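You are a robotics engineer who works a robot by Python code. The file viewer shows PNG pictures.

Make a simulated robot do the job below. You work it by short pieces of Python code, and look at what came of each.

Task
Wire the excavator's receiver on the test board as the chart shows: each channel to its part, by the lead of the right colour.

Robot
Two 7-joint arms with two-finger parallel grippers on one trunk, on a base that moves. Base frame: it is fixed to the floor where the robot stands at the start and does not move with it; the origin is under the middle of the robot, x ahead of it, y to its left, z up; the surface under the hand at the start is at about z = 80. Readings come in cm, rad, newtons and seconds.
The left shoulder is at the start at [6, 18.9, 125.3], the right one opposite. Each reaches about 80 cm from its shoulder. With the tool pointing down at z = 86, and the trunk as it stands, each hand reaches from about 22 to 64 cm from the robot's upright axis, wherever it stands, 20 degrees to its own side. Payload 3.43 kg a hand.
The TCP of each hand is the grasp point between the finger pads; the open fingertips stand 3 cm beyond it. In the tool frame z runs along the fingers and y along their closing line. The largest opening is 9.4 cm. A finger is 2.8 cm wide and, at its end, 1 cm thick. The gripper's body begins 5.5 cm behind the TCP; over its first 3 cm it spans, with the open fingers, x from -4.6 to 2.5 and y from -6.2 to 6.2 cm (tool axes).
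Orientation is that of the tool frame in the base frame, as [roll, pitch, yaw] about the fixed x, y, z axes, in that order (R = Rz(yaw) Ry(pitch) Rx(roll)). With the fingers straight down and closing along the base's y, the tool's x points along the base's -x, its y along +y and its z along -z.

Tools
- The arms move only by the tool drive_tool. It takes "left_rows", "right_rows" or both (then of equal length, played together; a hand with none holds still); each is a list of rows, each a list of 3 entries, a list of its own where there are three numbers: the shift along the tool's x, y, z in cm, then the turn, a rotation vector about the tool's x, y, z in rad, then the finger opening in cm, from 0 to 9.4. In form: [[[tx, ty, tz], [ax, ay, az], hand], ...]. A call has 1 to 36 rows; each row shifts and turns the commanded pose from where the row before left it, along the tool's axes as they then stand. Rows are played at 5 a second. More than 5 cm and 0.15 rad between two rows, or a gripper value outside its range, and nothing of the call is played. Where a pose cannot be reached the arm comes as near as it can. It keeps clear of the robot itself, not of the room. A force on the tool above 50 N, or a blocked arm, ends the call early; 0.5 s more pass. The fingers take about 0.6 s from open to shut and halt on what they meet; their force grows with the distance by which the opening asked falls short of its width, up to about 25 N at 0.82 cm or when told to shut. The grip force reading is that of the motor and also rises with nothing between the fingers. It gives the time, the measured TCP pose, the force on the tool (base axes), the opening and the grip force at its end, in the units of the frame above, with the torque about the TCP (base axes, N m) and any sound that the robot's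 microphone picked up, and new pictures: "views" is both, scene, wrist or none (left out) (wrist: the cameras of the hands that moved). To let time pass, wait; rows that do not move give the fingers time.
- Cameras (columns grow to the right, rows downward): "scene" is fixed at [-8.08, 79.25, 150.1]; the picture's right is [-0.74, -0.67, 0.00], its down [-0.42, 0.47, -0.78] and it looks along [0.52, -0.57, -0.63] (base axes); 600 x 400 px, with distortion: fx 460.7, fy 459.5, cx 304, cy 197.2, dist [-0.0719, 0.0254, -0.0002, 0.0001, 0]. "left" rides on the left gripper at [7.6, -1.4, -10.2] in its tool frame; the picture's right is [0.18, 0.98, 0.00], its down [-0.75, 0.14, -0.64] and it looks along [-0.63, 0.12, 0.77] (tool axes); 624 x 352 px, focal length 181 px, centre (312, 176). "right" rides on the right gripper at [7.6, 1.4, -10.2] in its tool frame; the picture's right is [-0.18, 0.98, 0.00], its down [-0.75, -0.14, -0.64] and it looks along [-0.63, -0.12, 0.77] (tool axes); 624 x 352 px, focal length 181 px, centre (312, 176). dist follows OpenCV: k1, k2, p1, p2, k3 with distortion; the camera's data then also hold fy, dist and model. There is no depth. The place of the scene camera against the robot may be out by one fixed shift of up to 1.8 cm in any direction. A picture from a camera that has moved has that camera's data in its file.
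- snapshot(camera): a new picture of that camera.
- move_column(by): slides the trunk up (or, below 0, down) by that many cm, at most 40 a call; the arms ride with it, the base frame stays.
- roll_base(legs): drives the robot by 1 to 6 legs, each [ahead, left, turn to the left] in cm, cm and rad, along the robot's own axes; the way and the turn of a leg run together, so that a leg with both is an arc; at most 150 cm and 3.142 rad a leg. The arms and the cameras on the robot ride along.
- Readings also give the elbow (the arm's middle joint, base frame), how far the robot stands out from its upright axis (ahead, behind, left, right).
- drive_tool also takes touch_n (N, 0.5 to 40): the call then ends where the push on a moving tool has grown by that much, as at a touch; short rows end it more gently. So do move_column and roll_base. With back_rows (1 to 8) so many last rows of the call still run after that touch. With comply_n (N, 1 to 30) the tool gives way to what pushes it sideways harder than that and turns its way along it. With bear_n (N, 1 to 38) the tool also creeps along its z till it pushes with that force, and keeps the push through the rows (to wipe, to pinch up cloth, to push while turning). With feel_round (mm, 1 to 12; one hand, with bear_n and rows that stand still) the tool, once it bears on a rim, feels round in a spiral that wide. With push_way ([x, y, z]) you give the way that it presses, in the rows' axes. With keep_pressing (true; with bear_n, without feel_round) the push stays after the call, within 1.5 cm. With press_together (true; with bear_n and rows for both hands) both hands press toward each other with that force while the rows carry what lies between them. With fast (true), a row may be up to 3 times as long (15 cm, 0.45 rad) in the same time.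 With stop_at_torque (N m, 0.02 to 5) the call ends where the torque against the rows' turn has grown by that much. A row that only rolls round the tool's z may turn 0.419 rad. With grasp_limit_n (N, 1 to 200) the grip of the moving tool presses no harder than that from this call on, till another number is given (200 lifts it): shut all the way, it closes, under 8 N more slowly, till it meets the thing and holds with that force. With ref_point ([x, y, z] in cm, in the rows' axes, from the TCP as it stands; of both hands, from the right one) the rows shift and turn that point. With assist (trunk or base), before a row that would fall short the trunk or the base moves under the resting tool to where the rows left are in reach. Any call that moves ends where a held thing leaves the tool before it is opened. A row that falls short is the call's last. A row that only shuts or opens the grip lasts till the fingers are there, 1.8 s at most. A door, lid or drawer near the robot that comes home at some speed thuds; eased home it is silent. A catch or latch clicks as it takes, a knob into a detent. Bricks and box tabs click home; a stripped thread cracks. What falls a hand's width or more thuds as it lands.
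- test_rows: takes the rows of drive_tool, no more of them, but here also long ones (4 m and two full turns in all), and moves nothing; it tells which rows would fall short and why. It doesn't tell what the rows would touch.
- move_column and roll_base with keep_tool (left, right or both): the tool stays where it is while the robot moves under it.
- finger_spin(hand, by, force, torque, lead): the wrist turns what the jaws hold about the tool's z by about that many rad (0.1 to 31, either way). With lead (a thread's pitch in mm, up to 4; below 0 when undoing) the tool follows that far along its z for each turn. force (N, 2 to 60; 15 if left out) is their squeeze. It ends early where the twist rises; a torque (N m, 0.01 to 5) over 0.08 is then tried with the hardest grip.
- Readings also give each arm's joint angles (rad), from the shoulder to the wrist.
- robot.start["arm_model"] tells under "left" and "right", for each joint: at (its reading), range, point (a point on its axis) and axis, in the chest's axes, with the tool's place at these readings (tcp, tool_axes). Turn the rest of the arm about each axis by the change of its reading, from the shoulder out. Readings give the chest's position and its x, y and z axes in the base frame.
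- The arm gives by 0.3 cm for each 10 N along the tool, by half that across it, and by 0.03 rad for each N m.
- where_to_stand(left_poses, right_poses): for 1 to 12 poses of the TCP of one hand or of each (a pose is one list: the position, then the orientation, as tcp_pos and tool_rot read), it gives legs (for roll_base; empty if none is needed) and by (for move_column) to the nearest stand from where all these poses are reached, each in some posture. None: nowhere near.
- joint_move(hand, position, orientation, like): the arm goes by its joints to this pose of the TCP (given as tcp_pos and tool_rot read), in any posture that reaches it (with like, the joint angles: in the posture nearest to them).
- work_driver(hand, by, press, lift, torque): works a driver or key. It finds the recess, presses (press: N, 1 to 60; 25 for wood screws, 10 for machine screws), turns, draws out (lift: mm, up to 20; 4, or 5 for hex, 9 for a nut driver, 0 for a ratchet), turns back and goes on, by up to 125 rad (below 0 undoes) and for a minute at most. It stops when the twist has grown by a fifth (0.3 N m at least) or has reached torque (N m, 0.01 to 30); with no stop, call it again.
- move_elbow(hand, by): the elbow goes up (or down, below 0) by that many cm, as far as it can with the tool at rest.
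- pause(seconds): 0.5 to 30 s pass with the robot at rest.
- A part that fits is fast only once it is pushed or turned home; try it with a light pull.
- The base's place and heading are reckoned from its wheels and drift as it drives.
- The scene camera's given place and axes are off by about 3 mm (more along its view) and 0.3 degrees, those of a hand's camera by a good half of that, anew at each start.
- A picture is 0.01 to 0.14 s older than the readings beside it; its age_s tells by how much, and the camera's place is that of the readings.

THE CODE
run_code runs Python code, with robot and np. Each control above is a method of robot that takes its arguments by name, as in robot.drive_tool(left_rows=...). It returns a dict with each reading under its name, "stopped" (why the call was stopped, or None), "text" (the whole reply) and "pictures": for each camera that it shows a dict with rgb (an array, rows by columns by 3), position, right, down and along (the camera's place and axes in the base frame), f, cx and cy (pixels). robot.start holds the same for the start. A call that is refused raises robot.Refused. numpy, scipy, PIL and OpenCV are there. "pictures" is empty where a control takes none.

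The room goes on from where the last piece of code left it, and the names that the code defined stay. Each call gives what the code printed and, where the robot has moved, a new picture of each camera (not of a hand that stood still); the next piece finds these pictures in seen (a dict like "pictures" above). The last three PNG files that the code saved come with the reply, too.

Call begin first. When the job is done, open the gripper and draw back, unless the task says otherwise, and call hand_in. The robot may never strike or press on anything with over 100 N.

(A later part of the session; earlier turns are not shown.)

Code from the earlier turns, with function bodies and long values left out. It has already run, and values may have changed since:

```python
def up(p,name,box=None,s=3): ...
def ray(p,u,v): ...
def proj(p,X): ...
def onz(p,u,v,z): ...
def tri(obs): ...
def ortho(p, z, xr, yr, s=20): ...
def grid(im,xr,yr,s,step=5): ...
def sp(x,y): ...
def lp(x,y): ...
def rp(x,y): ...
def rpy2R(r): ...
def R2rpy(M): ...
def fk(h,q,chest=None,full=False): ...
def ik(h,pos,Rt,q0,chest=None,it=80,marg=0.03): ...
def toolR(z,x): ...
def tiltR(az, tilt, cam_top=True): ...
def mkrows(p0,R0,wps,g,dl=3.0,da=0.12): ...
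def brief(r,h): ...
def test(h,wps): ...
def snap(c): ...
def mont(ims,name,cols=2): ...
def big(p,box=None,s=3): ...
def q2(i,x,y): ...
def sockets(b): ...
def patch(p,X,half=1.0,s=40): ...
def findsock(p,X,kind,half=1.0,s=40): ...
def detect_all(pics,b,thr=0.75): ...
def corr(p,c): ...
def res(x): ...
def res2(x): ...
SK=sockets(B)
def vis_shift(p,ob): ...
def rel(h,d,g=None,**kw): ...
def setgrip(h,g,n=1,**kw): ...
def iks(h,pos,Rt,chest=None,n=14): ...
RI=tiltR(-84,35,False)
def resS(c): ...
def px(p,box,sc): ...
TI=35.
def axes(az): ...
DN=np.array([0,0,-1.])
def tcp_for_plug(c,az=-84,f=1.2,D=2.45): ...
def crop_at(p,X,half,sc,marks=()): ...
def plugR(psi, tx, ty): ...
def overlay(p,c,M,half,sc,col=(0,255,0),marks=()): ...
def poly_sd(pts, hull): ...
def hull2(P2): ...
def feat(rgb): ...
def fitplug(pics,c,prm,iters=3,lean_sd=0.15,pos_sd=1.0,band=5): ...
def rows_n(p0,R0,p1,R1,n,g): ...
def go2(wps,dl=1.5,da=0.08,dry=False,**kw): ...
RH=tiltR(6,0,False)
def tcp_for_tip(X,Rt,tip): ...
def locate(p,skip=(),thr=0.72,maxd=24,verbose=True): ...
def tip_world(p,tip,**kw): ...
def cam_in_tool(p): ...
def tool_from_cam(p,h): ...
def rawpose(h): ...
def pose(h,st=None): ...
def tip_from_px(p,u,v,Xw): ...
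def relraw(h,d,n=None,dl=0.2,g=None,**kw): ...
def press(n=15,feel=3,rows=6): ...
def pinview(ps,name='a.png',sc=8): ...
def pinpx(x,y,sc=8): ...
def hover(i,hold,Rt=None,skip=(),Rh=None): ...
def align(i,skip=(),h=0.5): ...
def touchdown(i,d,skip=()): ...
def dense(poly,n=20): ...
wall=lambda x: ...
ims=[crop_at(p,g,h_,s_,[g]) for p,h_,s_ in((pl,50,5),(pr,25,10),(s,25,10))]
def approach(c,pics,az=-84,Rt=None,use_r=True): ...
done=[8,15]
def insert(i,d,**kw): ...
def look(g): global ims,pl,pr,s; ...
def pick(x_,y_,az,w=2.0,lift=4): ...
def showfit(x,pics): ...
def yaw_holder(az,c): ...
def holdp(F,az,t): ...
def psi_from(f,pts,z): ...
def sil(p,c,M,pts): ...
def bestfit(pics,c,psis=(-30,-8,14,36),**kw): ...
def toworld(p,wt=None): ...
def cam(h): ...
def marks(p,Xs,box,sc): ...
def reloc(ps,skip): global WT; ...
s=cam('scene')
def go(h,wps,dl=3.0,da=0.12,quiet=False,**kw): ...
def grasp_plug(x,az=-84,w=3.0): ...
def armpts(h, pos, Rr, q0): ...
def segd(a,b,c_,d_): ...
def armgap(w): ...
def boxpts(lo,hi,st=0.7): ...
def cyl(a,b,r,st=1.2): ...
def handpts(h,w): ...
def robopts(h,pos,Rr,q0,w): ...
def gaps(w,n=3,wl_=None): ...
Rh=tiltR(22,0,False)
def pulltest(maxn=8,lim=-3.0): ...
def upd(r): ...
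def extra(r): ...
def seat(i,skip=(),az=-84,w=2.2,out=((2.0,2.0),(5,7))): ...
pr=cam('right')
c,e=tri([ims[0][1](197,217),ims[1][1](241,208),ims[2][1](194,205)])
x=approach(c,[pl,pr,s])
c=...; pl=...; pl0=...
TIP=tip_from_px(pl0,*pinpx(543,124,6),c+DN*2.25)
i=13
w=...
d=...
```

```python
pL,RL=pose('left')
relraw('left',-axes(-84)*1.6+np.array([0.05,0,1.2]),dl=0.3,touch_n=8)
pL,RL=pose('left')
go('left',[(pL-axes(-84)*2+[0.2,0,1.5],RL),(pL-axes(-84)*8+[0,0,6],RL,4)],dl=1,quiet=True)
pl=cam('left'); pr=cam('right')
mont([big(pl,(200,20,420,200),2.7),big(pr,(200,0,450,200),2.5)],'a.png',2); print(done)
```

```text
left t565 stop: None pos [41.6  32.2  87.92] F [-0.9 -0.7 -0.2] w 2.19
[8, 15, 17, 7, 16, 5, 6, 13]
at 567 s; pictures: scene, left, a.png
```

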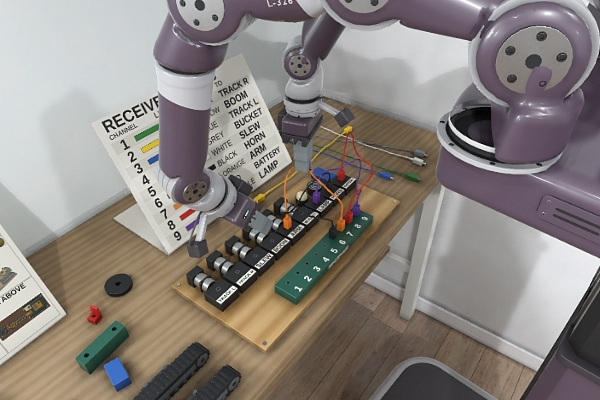

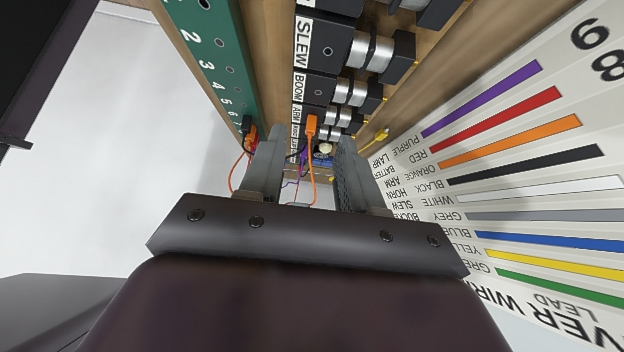

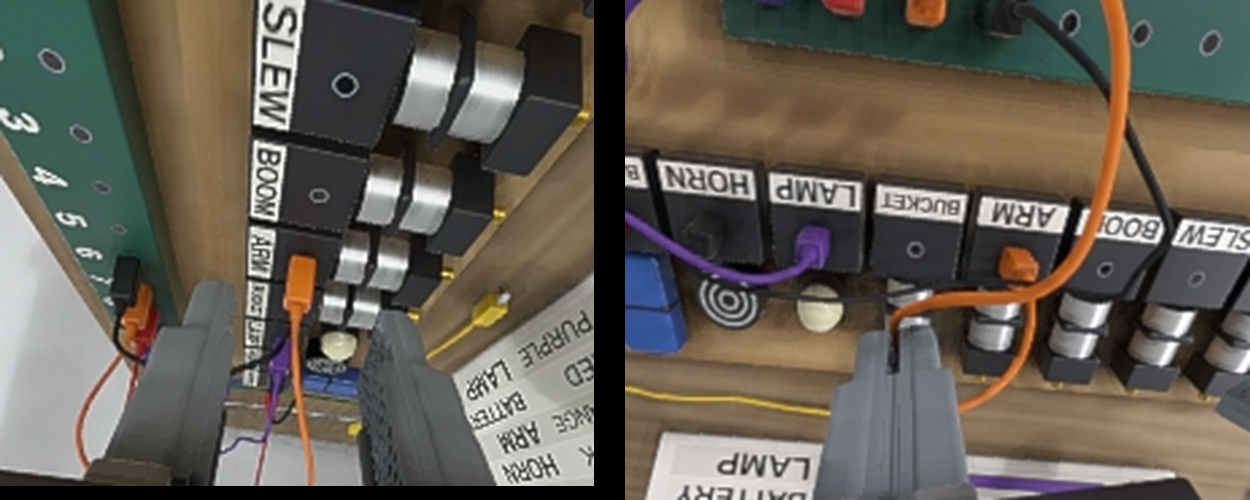

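```python
go('left',[([38,52,100],RI)],quiet=True)
go('right',[([38.5,21,93],tiltR(50,0,False))],dl=0.7,touch_n=3,quiet=True)
upd(robot.pause(seconds=2))
setgrip('right',2.5,3)
go('right',[([38.5,21,104],tiltR(50,0,False)),([41,26,106],RH,9)],dl=1.5,quiet=True)
pr=cam('right'); s=cam('scene')
mont([big(pr,(150,0,500,200),2.6),big(s,(240,120,420,280),3.25)],'a.png',2)
```

```text
right t575 stop: None pos [38.08 20.9  92.96] F [ 0.2  0.4 -0.1] w 2.54 0.0 q [-0.61  1.05  0.57  1.2   0.01  0.32 -0.26]
at 579 s; pictures: scene, right, left, a.png
```

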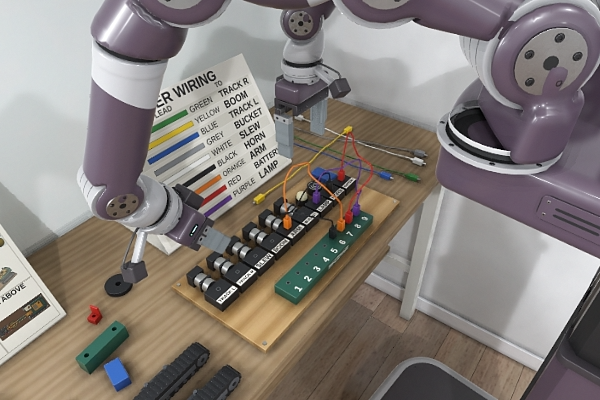

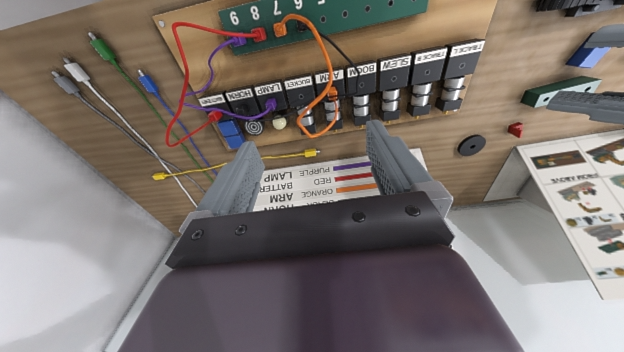

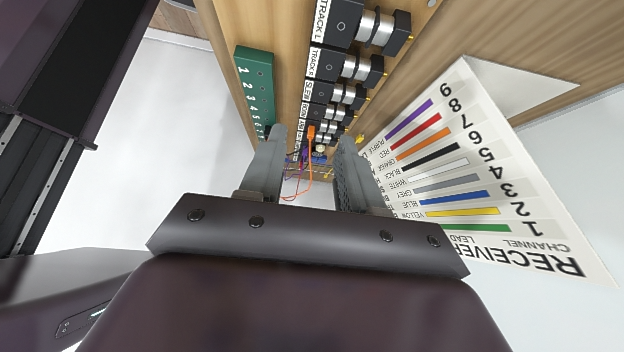

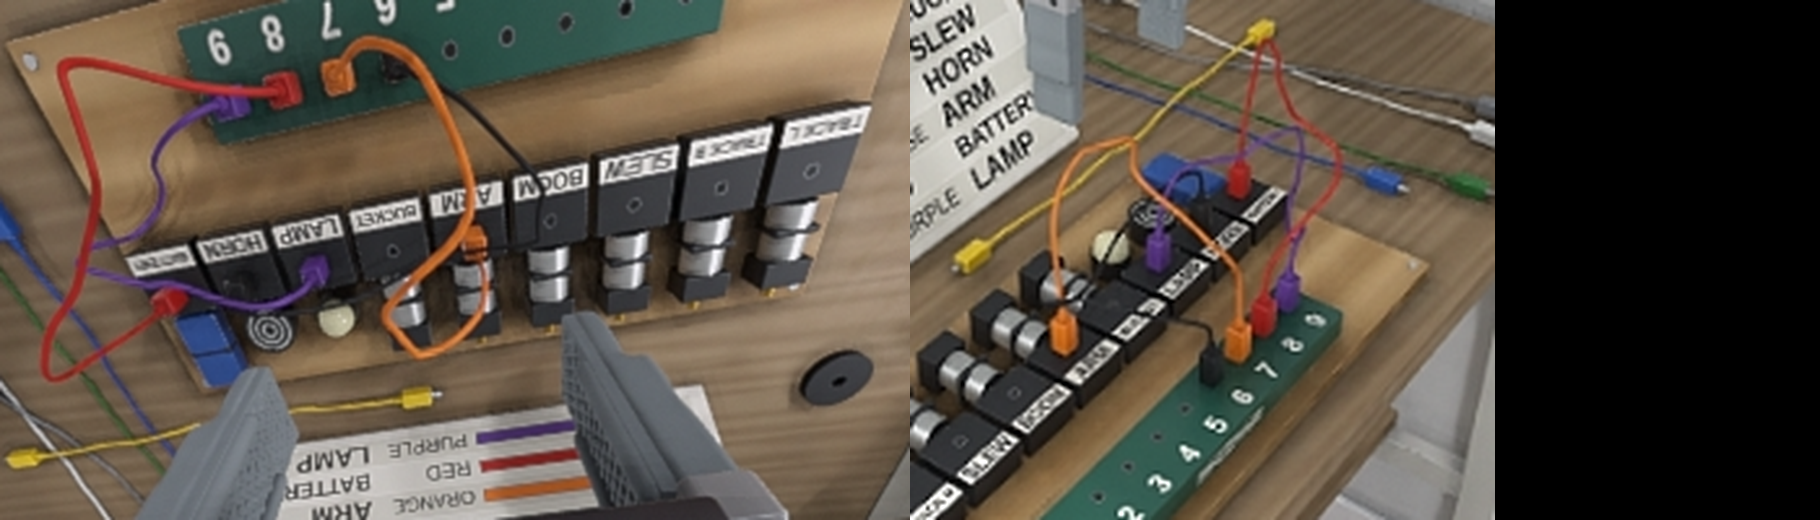

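```python
go('right',[([44,5,108],RH),([46,-15,96],RH,9.3)],quiet=True)
pr=cam('right')
xr=(36,64);yr=(-24,2)
mont([grid(ortho(pr,80.2,xr,yr,28),xr,yr,28,2)],'a.png',1)
```

```text
at 583 s; pictures: scene, right, a.png
```

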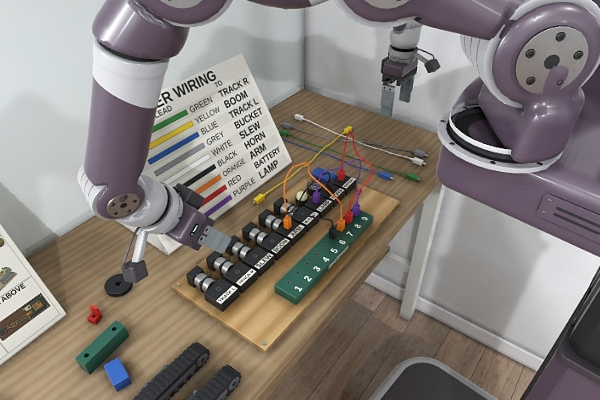

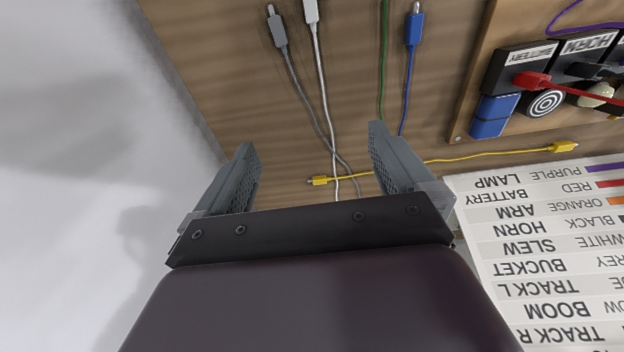

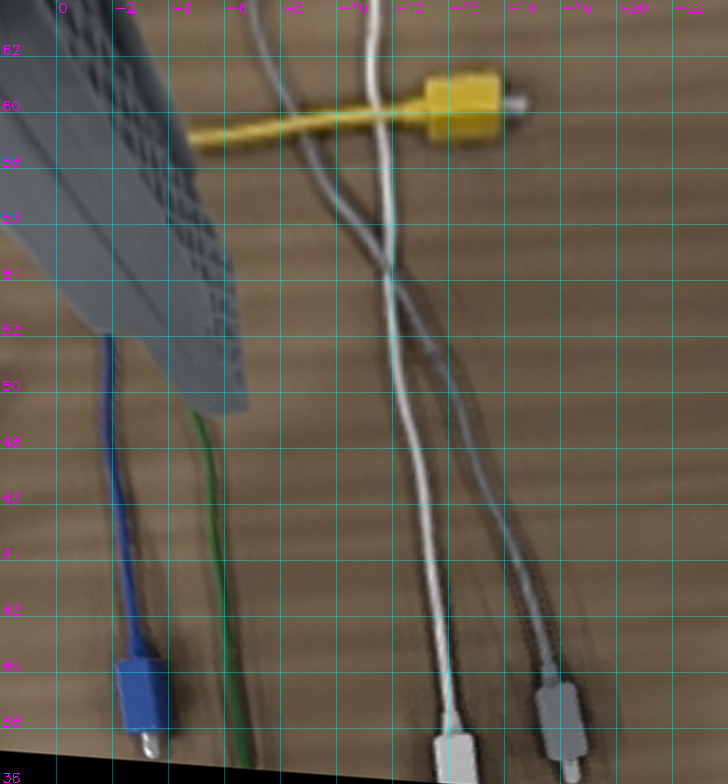

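```python
Rg=tiltR(13,0,False)
go('right',[([45.3,-16.2,90],Rg,2.4)],dl=2,quiet=True)
go('right',[([45.3,-16.2,84.4],Rg)],dl=1,quiet=True,touch_n=5)
d=np.array([45.3,-16.2,0])-pose('right')[0]; d[2]=0
if np.linalg.norm(d)>0.15: relraw('right',d,n=1)
p0=cam('right')
relraw('right',[0,0,-2],dl=0.2,touch_n=3)
if pose('right')[0][2]<83.25:
    relraw('right',[0,0,0.1])
    relraw('right',[7,0.3,0],dl=0.5)
p1=cam('right')
mont([big(p0,(220,20,400,170),3),big(p1,(220,20,400,170),3)],'a.png',2)
```

```text
right t587 stop: None pos [ 45.24 -15.98  84.3 ] F [ 1.  -0.8  0.1] w 2.43
right t590 stop: stopped in row 9 (right hand): the force on the tool changed by as muc pos [ 45.3  -16.21  83.08] F [0.6 0.5 0. ] w 2.43
right t590 stop: None pos [ 45.27 -16.16  83.12] F [0.1 0.3 0.2] w 2.43
right t594 stop: None pos [ 52.03 -15.99  83.02] F [ 0.3  0.  -0.4] w 2.43
at 594 s; pictures: scene, right, a.png
```

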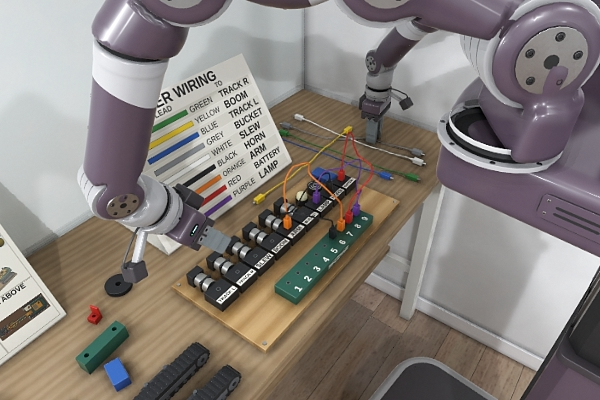

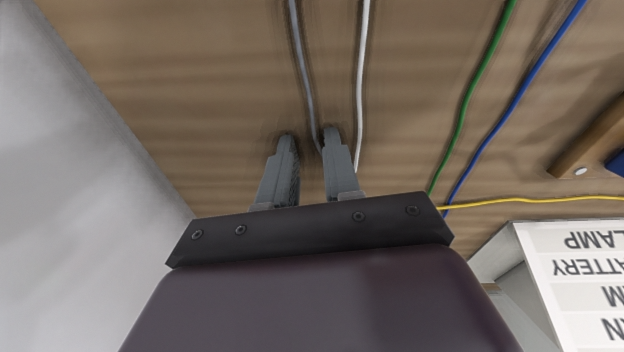

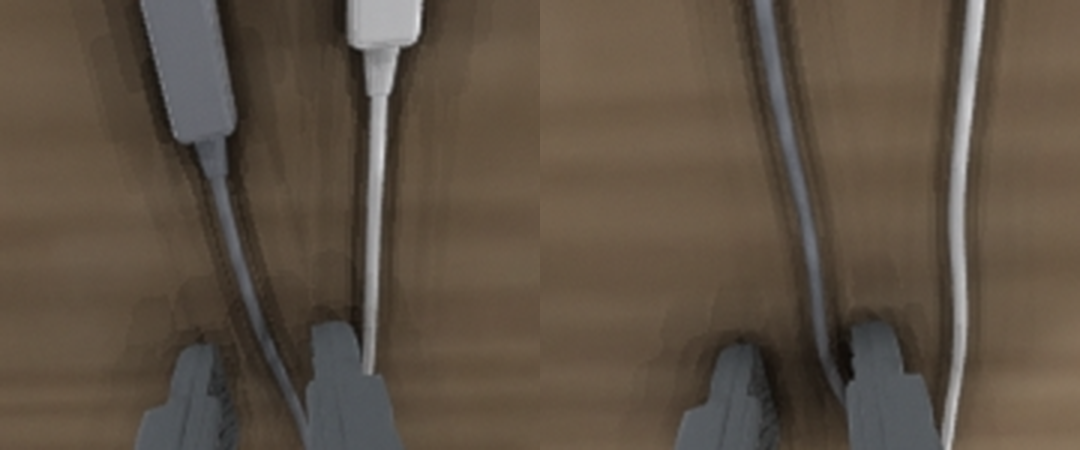

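```python
setgrip('right',1.2); setgrip('right',0,2)
go('right',[([51,-14,92],Rg),([48,-11,101],RH)],dl=0.7,touch_n=4)
s1=cam('scene')
go('right',[([45,-10,112],RH)],dl=0.7,touch_n=4)
upd(robot.pause(seconds=1))
s2=cam('scene')
mont([big(s1,(260,40,460,200),3.5),big(s2,(260,40,460,200),3.5)],'a.png',2)
```

```text
right t594 stop: None pos [ 51.68 -16.41  83.17] F [ 0.1 -1.  -0.5] w 1.22 0.1 q [ 0.27  1.79  0.14  0.52 -0.01  0.69 -0.48]
right t595 stop: None pos [ 51.76 -16.26  83.17] F [0.3 0.5 0.4] w 0.22 25.0 q [ 0.27  1.79  0.14  0.52 -0.01  0.69 -0.48]
right t603 stop: None pos [ 47.89 -11.23 100.97] F [ 0.2 -0.8 -0.4] w 0.22 24.7 q [ 0.19  0.89  0.51  1.26  0.01  0.48 -0.29]
right t609 stop: None pos [ 44.7  -10.53 112.08] F [-0.1  0.1  0. ] w 0.22 25.1 q [ 0.18  0.52  0.52  1.53  0.01  0.57 -0.28]
at 610 s; pictures: scene, right, a.png
```

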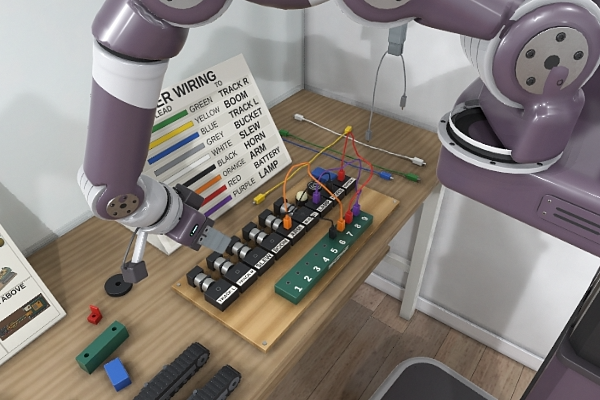

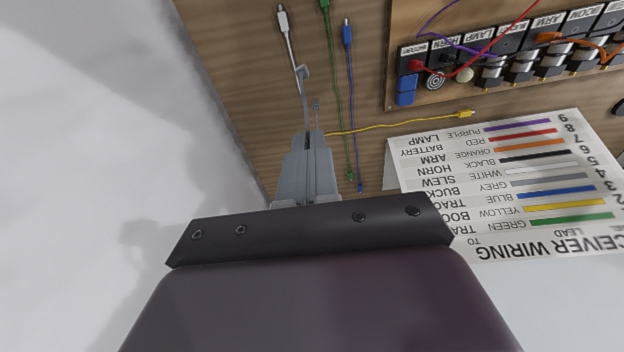

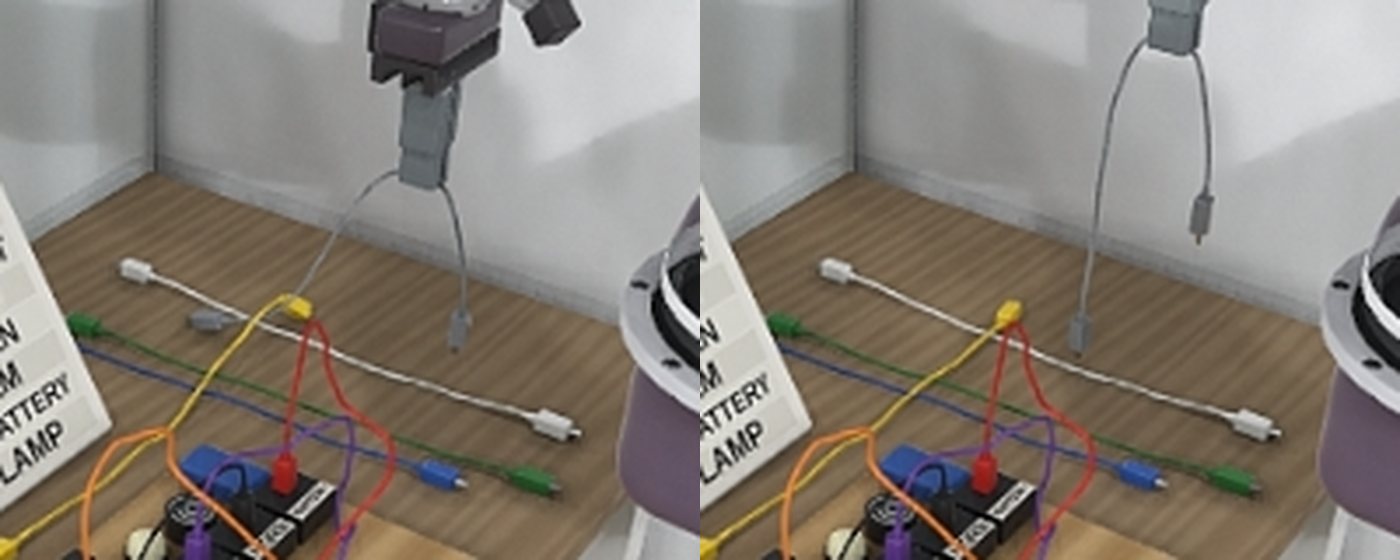

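```python
R96=tiltR(96,0,False)
go('right',[([47,-8,118],RH),([50,-4,118.5],R96)],dl=1,da=0.06)
g=pose('right')[0]+[-0.3,3.3,-25.9]
w=[(([50,45,102],RI,4),None),((tcp_for_plug(g)-axes(-84)*9+[0,0,3.5],RI),None)]
if gaps(w)>2: go('left',[a[0] for a in w],dl=2,quiet=True)
upd(robot.pause(seconds=3)); look(g)
```

```text
right t618 stop: None pos [ 49.64  -4.24 118.36] F [ 0.9 -0.4 -0.3] w 0.22 24.5 q [ 0.03  0.55  0.38  1.38  0.    0.83 -1.7 ]
hand gaps [26.4, 14.6]
at 628 s; pictures: scene, right, left, a.png
```

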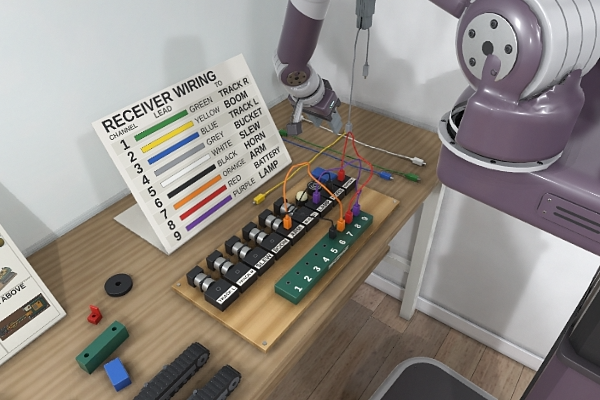

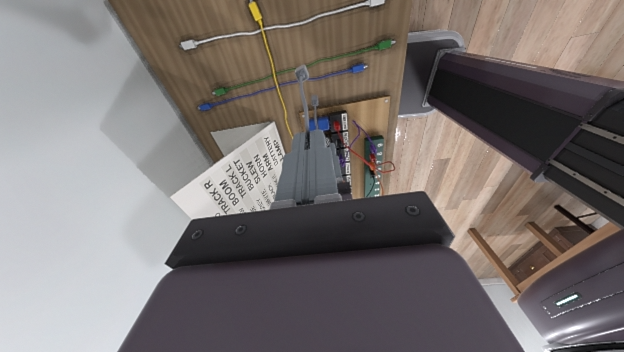

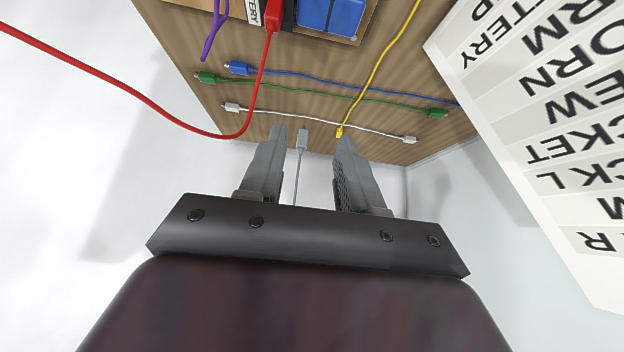

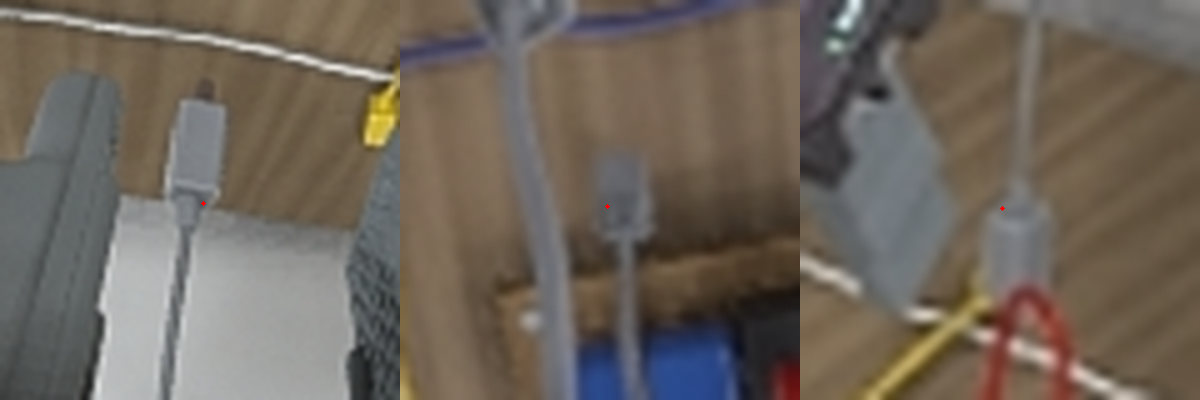

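```python
c,e=tri([ims[0][1](197,150),ims[1][1](224,195),ims[2][1](219,247)]); print(c,e)
x=approach(c,[pl,pr])
if np.linalg.norm(x[:3]-c)<0.35 and abs((x[3]-6+45)%90-45)<16: pl0,pl,c=grasp_plug(x)
```

```text
[49.45 -0.45 91.32] [array([-0.8,  1.7]), array([ 0.1, -0.4]), array([-0.7,  0.8])]
  fit [49.5  -0.33 91.29  6.7 ] [-0.82  0.04] [(7, 12.0), (7, 12.1), (7, 12.1), (7, 12.1)]
left t629 stop: None pos [48.79  3.93 93.96] F [-0.2  1.6  0.2] w 4.0 0.1 q [-0.41  1.43  0.16  1.07 -1.84 -0.55  0.9 ]
  fit [49.48 -0.31 91.28  6.6 ] [0.24 0.09] [(7, 19.6), (7, 19.7), (12, 21.6), (12, 21.7)]
offset [0.15 0.01 0.27] lateral 0.15
left t632 stop: None pos [49.43  0.79 93.78] F [ 0.1  0.2 -0.2] w 3.01
offset [-0.11  0.05  0.01] lateral -0.11
left t632 stop: None pos [49.12  0.36 93.82] F [ 0.5 -0.7 -0.6] w 1.79 0.1 q [-0.47  1.5   0.09  0.99 -1.92 -0.53  1.07]
left t633 stop: None pos [49.14  0.39 93.83] F [-0.1  0.5 -0.1] w 1.2 25.4 q [-0.47  1.5   0.09  0.99 -1.9  -0.53  1.04]
pin expected [536.23 113.16]
at 633 s; pictures: scene, left, a.png, b.png
```

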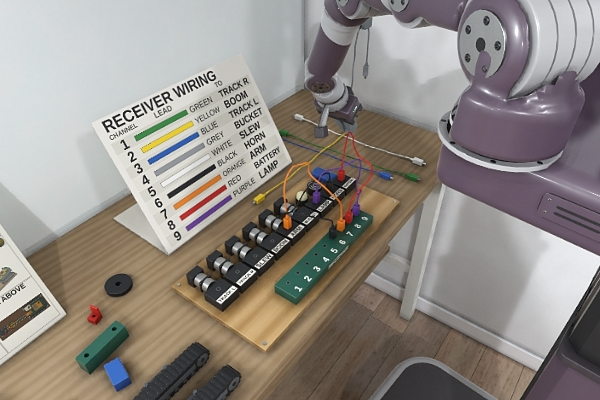

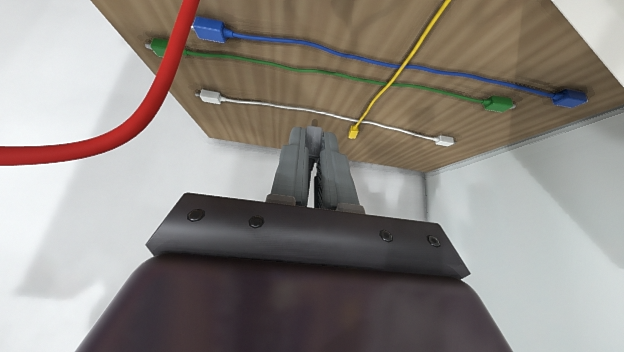

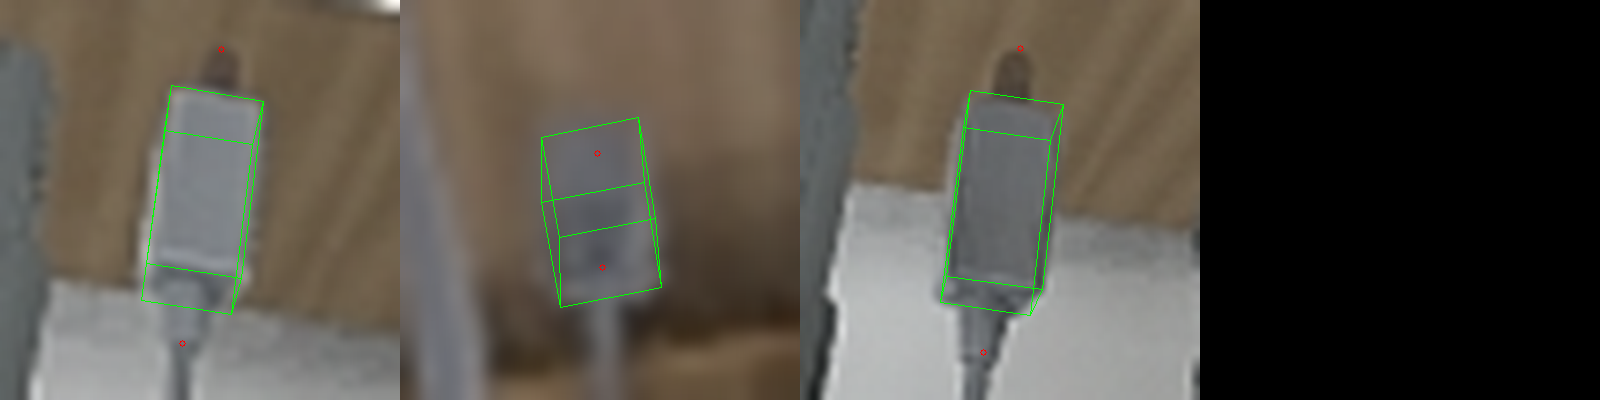

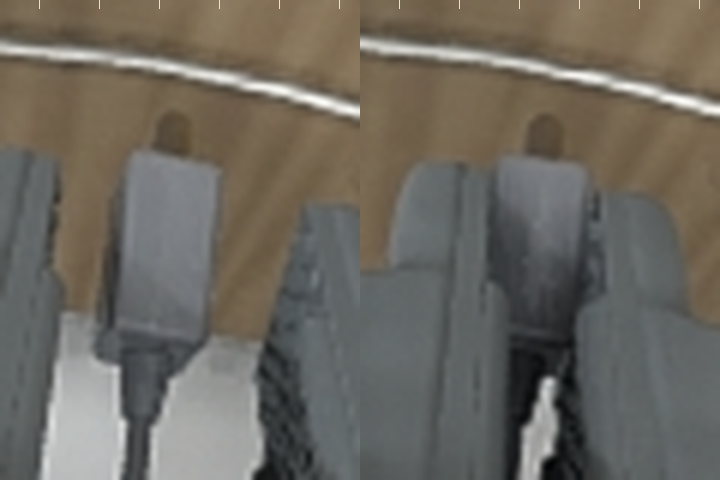

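```python
TIP=tip_from_px(pl0,*pinpx(545,113,6),c+DN*2.25); print(TIP)
i=14
w=[((tcp_for_tip([51,1,92],RI,TIP),RI),([51,-3,118],R96)),((tcp_for_tip([51.5,23,91],RI,TIP),RI),([50,14,112],R96)),((tcp_for_tip([51,24.8,86],RI,TIP),RI),([49,16,106],R96)),((tcp_for_tip(SK[i]+[0,0,2.2],RI,TIP),RI),([48.5,16,105],R96))]
if gaps(w)>1.5 and go2(w,dry=True):
    go2(w,dl=1.0,touch_n=3)
    d=align(i,done)
```

```text
[1.78 0.01 4.5 ]
hand gaps [8.3, 8.8, 8.8, 8.7]
29 every row is in reach
left t651 stop: None pos [42.68 24.85 90.12] F [ 0.4  0.7 -0.1] w 1.2 24.8 q [ 0.05  1.27  0.45  1.29 -1.71 -0.61  0.23]
right t651 stop: None pos [ 48.23  15.69 105.02] F [-0.2  0.1 -1.7] w 0.22 24.8 q [-0.41  0.89  0.43  1.17 -0.01  0.65 -1.25]
no sockets seen
left t652 stop: None pos [42.33 25.02 88.49] F [-0.4 -0.1  0.6] w 1.2
 seen [(14, 0.75)] rms 0.02
 tip by readings [42.45 23.91 83.78] by picture [42.33 23.91 83.76]
left to go [ 0.16  0.04 -0.6 ]
at 652 s; pictures: scene, right, left, a.png
```

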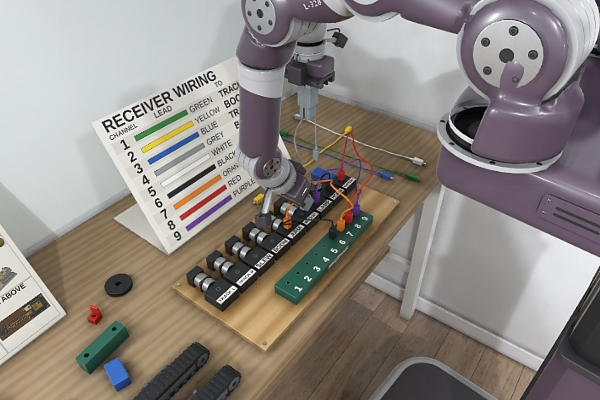

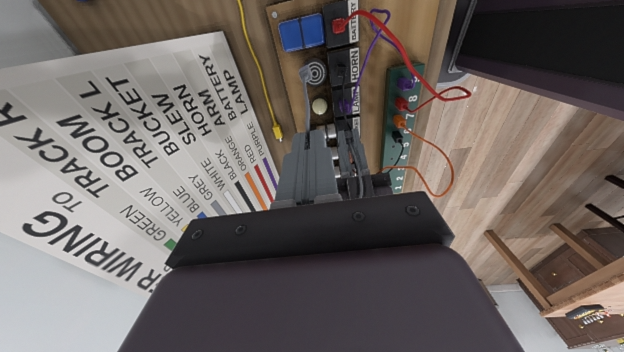

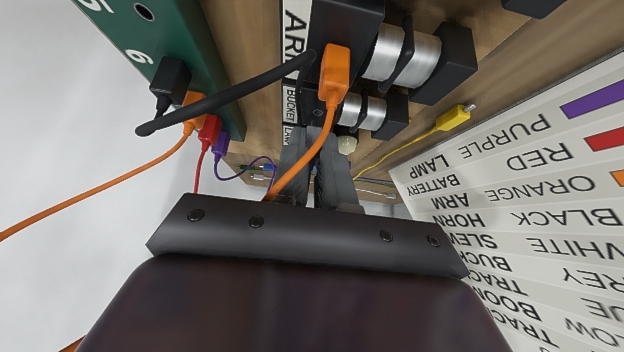

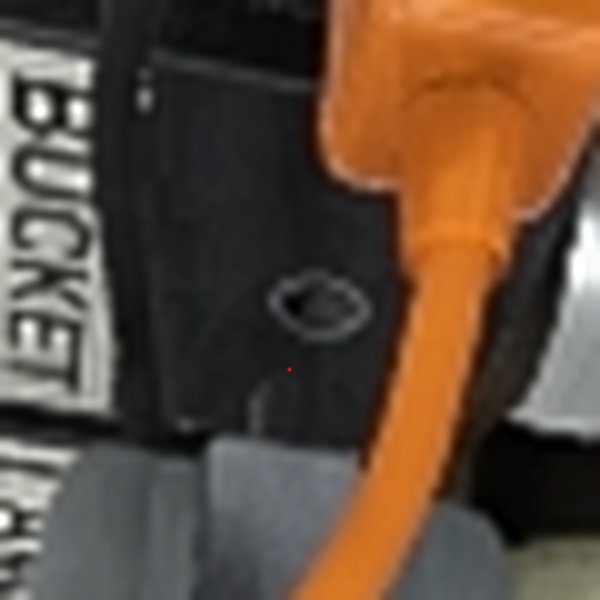

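```python
def seat(i,skip=(),az=-84,w=2.2,out=((2.0,2.0),(5,7))):
    r=press(15,3); snapd='snap' in r['text']
    p=cam('left'); T=tip_world(p,TIP,skip=tuple(skip)+(i,)); print('socket - tip',SK[i]-T)
    im=crop_at(p,SK[i],24,10)[0]
    if not snapd: print('NO SNAP'); return im,False
    press(8,0,4)
    setgrip('left',w,3)
    relraw('left',-axes(az)*out[0][0]+np.array([0,0,out[0][1]]),dl=0.3,touch_n=7)
    pL,RL=pose('left')
    go('left',[(pL-axes(az)*(out[1][0]-out[0][0])+[0,0,out[1][1]-out[0][1]],RL,2.4)],dl=0.5,quiet=True,touch_n=3)
    return im,True
insert(14,d,w=1.6,out=((2.0,1.3),(3,5)))
```

```text
left t653 stop: None pos [42.42 25.1  88.64] F [-0.6 -0.2  0.6] w 1.2
left t656 stop: stopped in row 11 (left hand): the force on the tool changed by as muc pos [42.42 24.95 87.68] F [-0.2  1.4  1.2] w 1.2
no sockets seen
socket - tip [-0.04  0.09  0.19]
   !! 659.3 heard: snap
t659 stop: stopped in row 6 (left hand): it sank and bears again, or is held from two sides; the commanded pose is now the measured one pos [42.43 25.29 86.88] F [-0.4  0.4 -0.1] w 1.2
   >> ['the left tool went since the first touch: [0.03, 0.17, -0.82]']
no sockets seen
socket - tip [-0.08 -0.21  0.98]
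t660 stop: None pos [42.44 25.21 86.96] F [-2.2 -0.2  9. ] w 1.2
left t662 stop: None pos [42.32 24.92 86.99] F [-0.9  0.4  1.6] w 1.57 0.1 q [ 0.06  1.39  0.43  1.2  -1.71 -0.62  0.22]
left t664 stop: None pos [42.21 27.15 88.06] F [ 0.8 -0.1  0. ] w 1.58
at 666 s; pictures: scene, left, a.png
```

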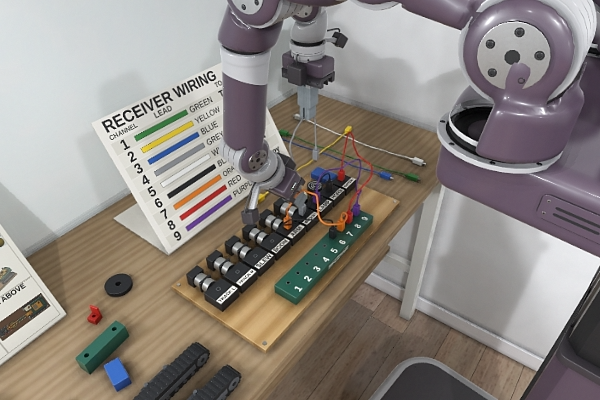

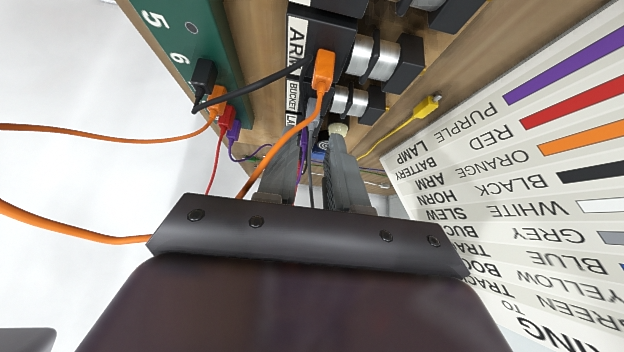

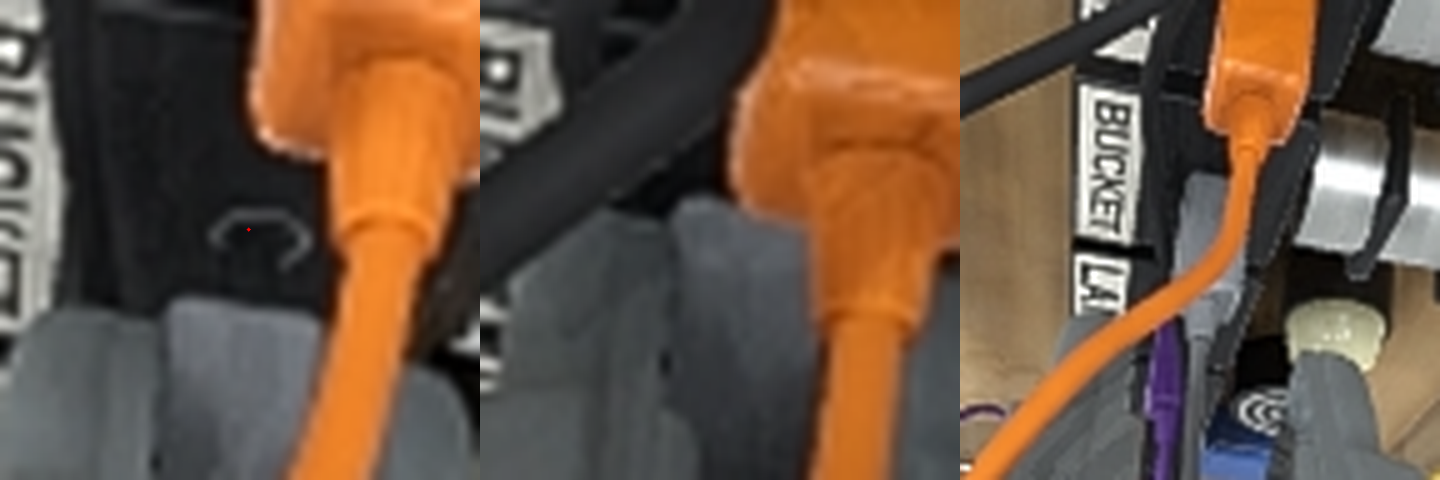

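```python
pL,RL=pose('left')
w=[((pL+[3,2,3],RI),None),((pL+[8,6,5],RI),None),(([49,43,95],RI,4),None)]
if gaps(w)>2: go('left',[a[0] for a in w],dl=0.8,quiet=True,touch_n=3)
R186=tiltR(180,0,False)
w=[(None,([48,19,106],tiltR(140,0,False))),(None,([46.5,26,106],R186))]
if gaps(w)>2 and test('right',[a[1] for a in w])['text'].startswith('every'):
    go('right',[a[1] for a in w],dl=0.8,da=0.05,touch_n=3)
    g=pose('right')[0]+[3.7,0,-16]
    go('left',[(tcp_for_plug(g)-axes(-84)*9+[0,0,3],RI)],dl=2,quiet=True)
    upd(robot.pause(seconds=2)); look(g)
```

```text
hand gaps [11.3, 12.5, 16.6]
hand gaps [19.1, 13.2]
every row is in reach
right t681 stop: None pos [ 46.18  25.61 105.85] F [-0.7  0.  -0.4] w 0.22 24.6 q [-0.6   0.98  0.35  1.04  0.    0.76 -2.53]
at 685 s; pictures: scene, right, left, a.png
```

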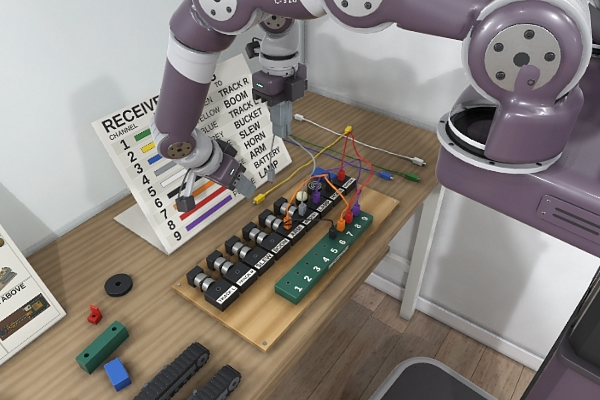

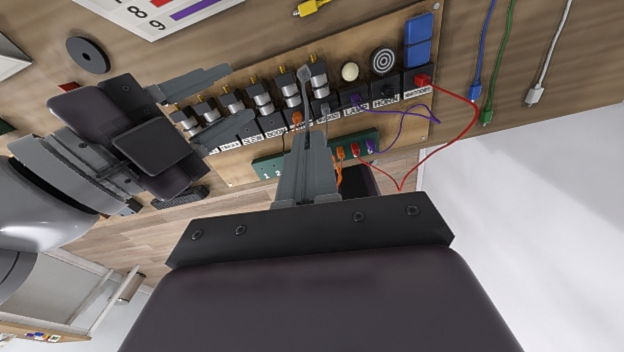

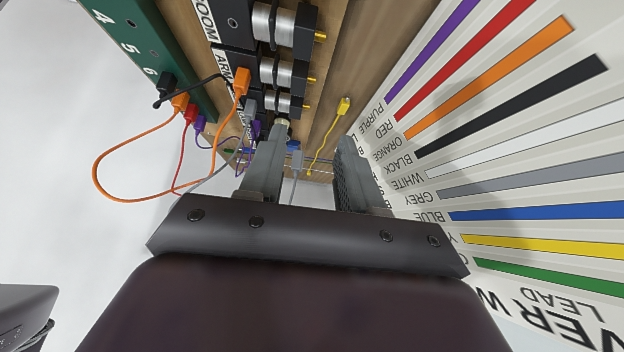

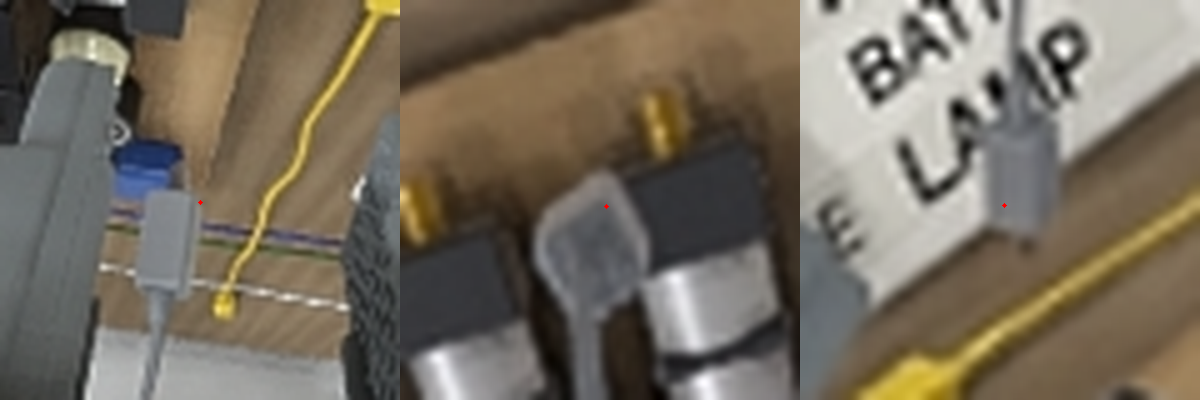

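```python
c,e=tri([ims[0][1](167,243),ims[1][1](192,243),ims[2][1](222,182)]); print(c,e)
ps=psi_from(ims[1][1],[(136,250),(205,208),(248,268),(182,316)],c[2]+1.25)
x=bestfit([pl,pr],c); showfit(x,[pl,pr,s])
```

```text
[49.75 26.04 91.12] [array([ 1.4, -1.1]), array([1.4, 2.6]), array([-0.6, -0.6])]
[50.04 26.1  92.37] [ -73. -152.  112.   26.] 23.186483852202006
  fit [49.63 26.17 91.31 20.35] [-0.03 -3.48] [(20, 29.8), (20, 29.8), (-69, 30.2), (-5, 31.5)]
at 685 s; pictures: a.png
```

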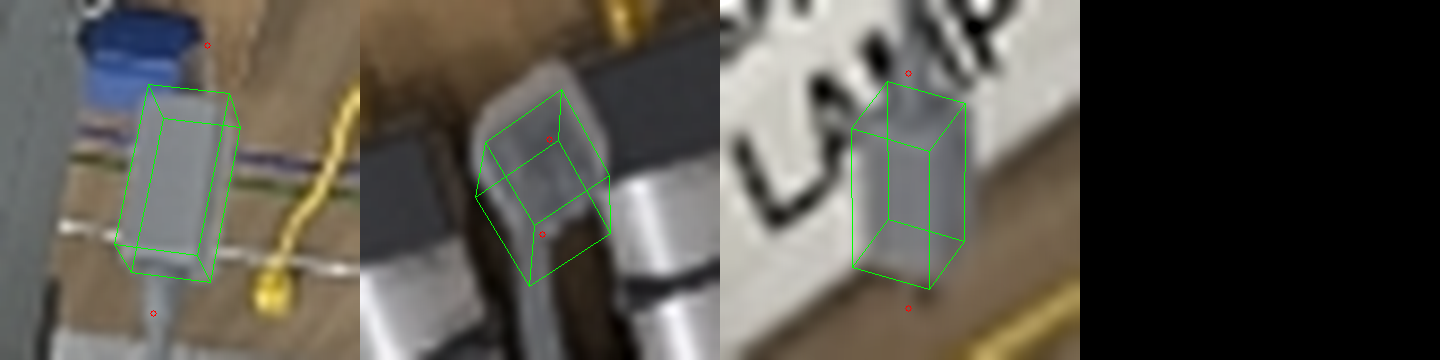

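```python
c,e=tri([ims[0][1](167,243),ims[2][1](222,182)]); print(c,e)
AZ=-70; Rt=tiltR(AZ,35,False)
gaps([((tcp_for_plug(c,AZ)-axes(AZ)*3.5,Rt),None),((tcp_for_plug(c,AZ),Rt),None)],wl_=3)
x=approach(c,[pl,s],az=AZ,Rt=Rt)
```

```text
[49.52 26.12 91.24] [array([-0.4, -0.8]), array([-0.1, -0.5])]
hand gaps [2.1, 0.1]
  fit [49.6  26.   91.3  23.34] [-0.01 -0.43] [(23, 15.7), (23, 15.9), (-4, 17.0), (-5, 17.2)]
left t686 stop: None pos [48.1  30.   93.59] F [ 0.4 -0.1 -1.3] w 4.02 0.1 q [ 0.16  1.22  0.39  1.3  -1.73 -0.61  0.42]
  fit [49.59 26.39 91.4  21.57] [6.35 1.58] [(22, 34.0), (22, 34.0), (22, 34.1), (-18, 46.8)]
at 687 s; pictures: scene, left, a.png
```

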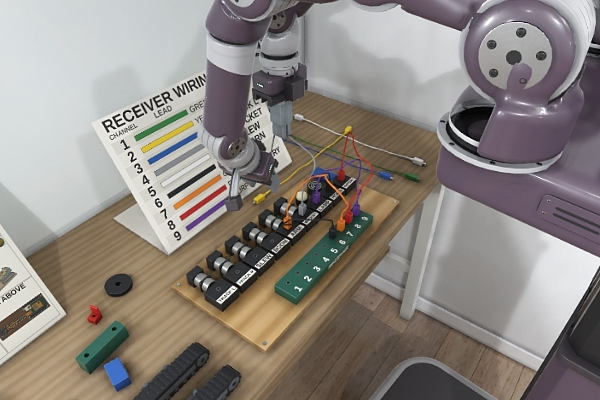

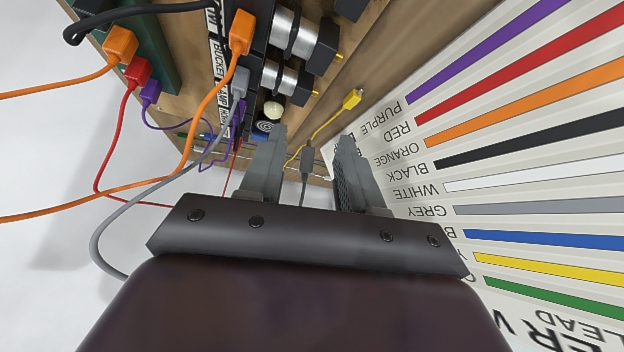

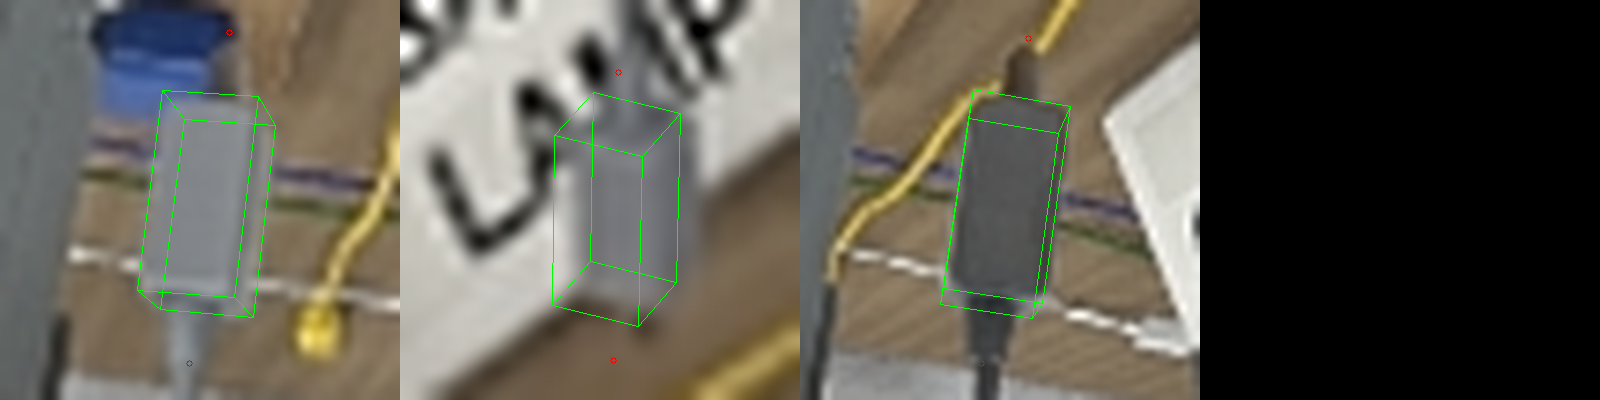

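```python
c=np.array([49.6,26.15,91.35])
def tcp_for_plug(c,az=-84,t=None):
    t=TI if t is None else t; tr=np.radians(t)
    D=1.4*np.sin(tr)+3*np.cos(tr)+0.44-1.25; f=1.2+(t-35)*0.035
    return np.array(c)-axes(az)*f-DN*D
print(tcp_for_plug(c,-70,35),tcp_for_plug(c,-70,45))
for az in(-70,-80):
    for t in(35,42,48):
        print(az,t,end=' '); gaps([((tcp_for_plug(c,az,t),tiltR(az,t,False)),None)],n=1,wl_=3)
test('left',[(tcp_for_plug(c,-75,46)-axes(-75)*3.5,tiltR(-75,46,False)),(tcp_for_plug(c,-75,46),tiltR(-75,46,False)),(tcp_for_plug([40,40,88],-84,46),tiltR(-84,46,False)),(tcp_for_plug(SK[3]+[0,0,1.25],-84,46),tiltR(-84,46,False))])
```

```text
[49.19 27.28 93.8 ] [49.07 27.61 93.65]
-70 35 hand gaps [0.2]
-70 42 hand gaps [0.6]
-70 48 hand gaps [1.5]
-80 35 hand gaps [0.2]
-80 42 hand gaps [0.9]
-80 48 hand gaps [1.9]
every row is in reach
at 687 s; pictures: scene
```

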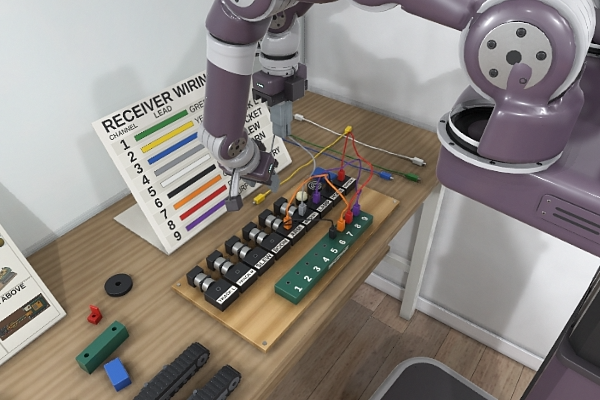

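```python
TI=48.; AZ=-76; Rt=tiltR(AZ,TI,False)
go('left',[(tcp_for_plug(c,AZ)-axes(AZ)*3.0,Rt,4.0)],dl=1,da=0.06,quiet=True)
p2=cam('left'); x1,cst=fitplug([p2],c,[22,0,0],pos_sd=0.1); o_,d_=ray(p2,*proj(p2,x1[:3])); c=o_+d_*((c-o_)@d_); print(c)
x=np.r_[c,22,0,0]
if gaps([((tcp_for_plug(c,AZ),Rt),None)],wl_=3)>1.2: pl0,pl,c=grasp_plug(x,az=AZ)
```

```text
[49.73 26.2  91.31]
hand gaps [1.7]
offset [-0.01  0.04  0.1 ] lateral 0.0
left t690 stop: None pos [49.3  27.45 93.42] F [-0.1 -0.9  0.3] w 1.76 0.0 q [ 0.18  1.37  0.33  1.15 -1.77 -0.86  0.39]
left t691 stop: None pos [49.34 27.48 93.41] F [ 0.1 -0.3 -0.2] w 1.19 25.2 q [ 0.18  1.37  0.33  1.15 -1.78 -0.86  0.39]
pin expected [550.42  94.9 ]
at 691 s; pictures: scene, left, b.png
```

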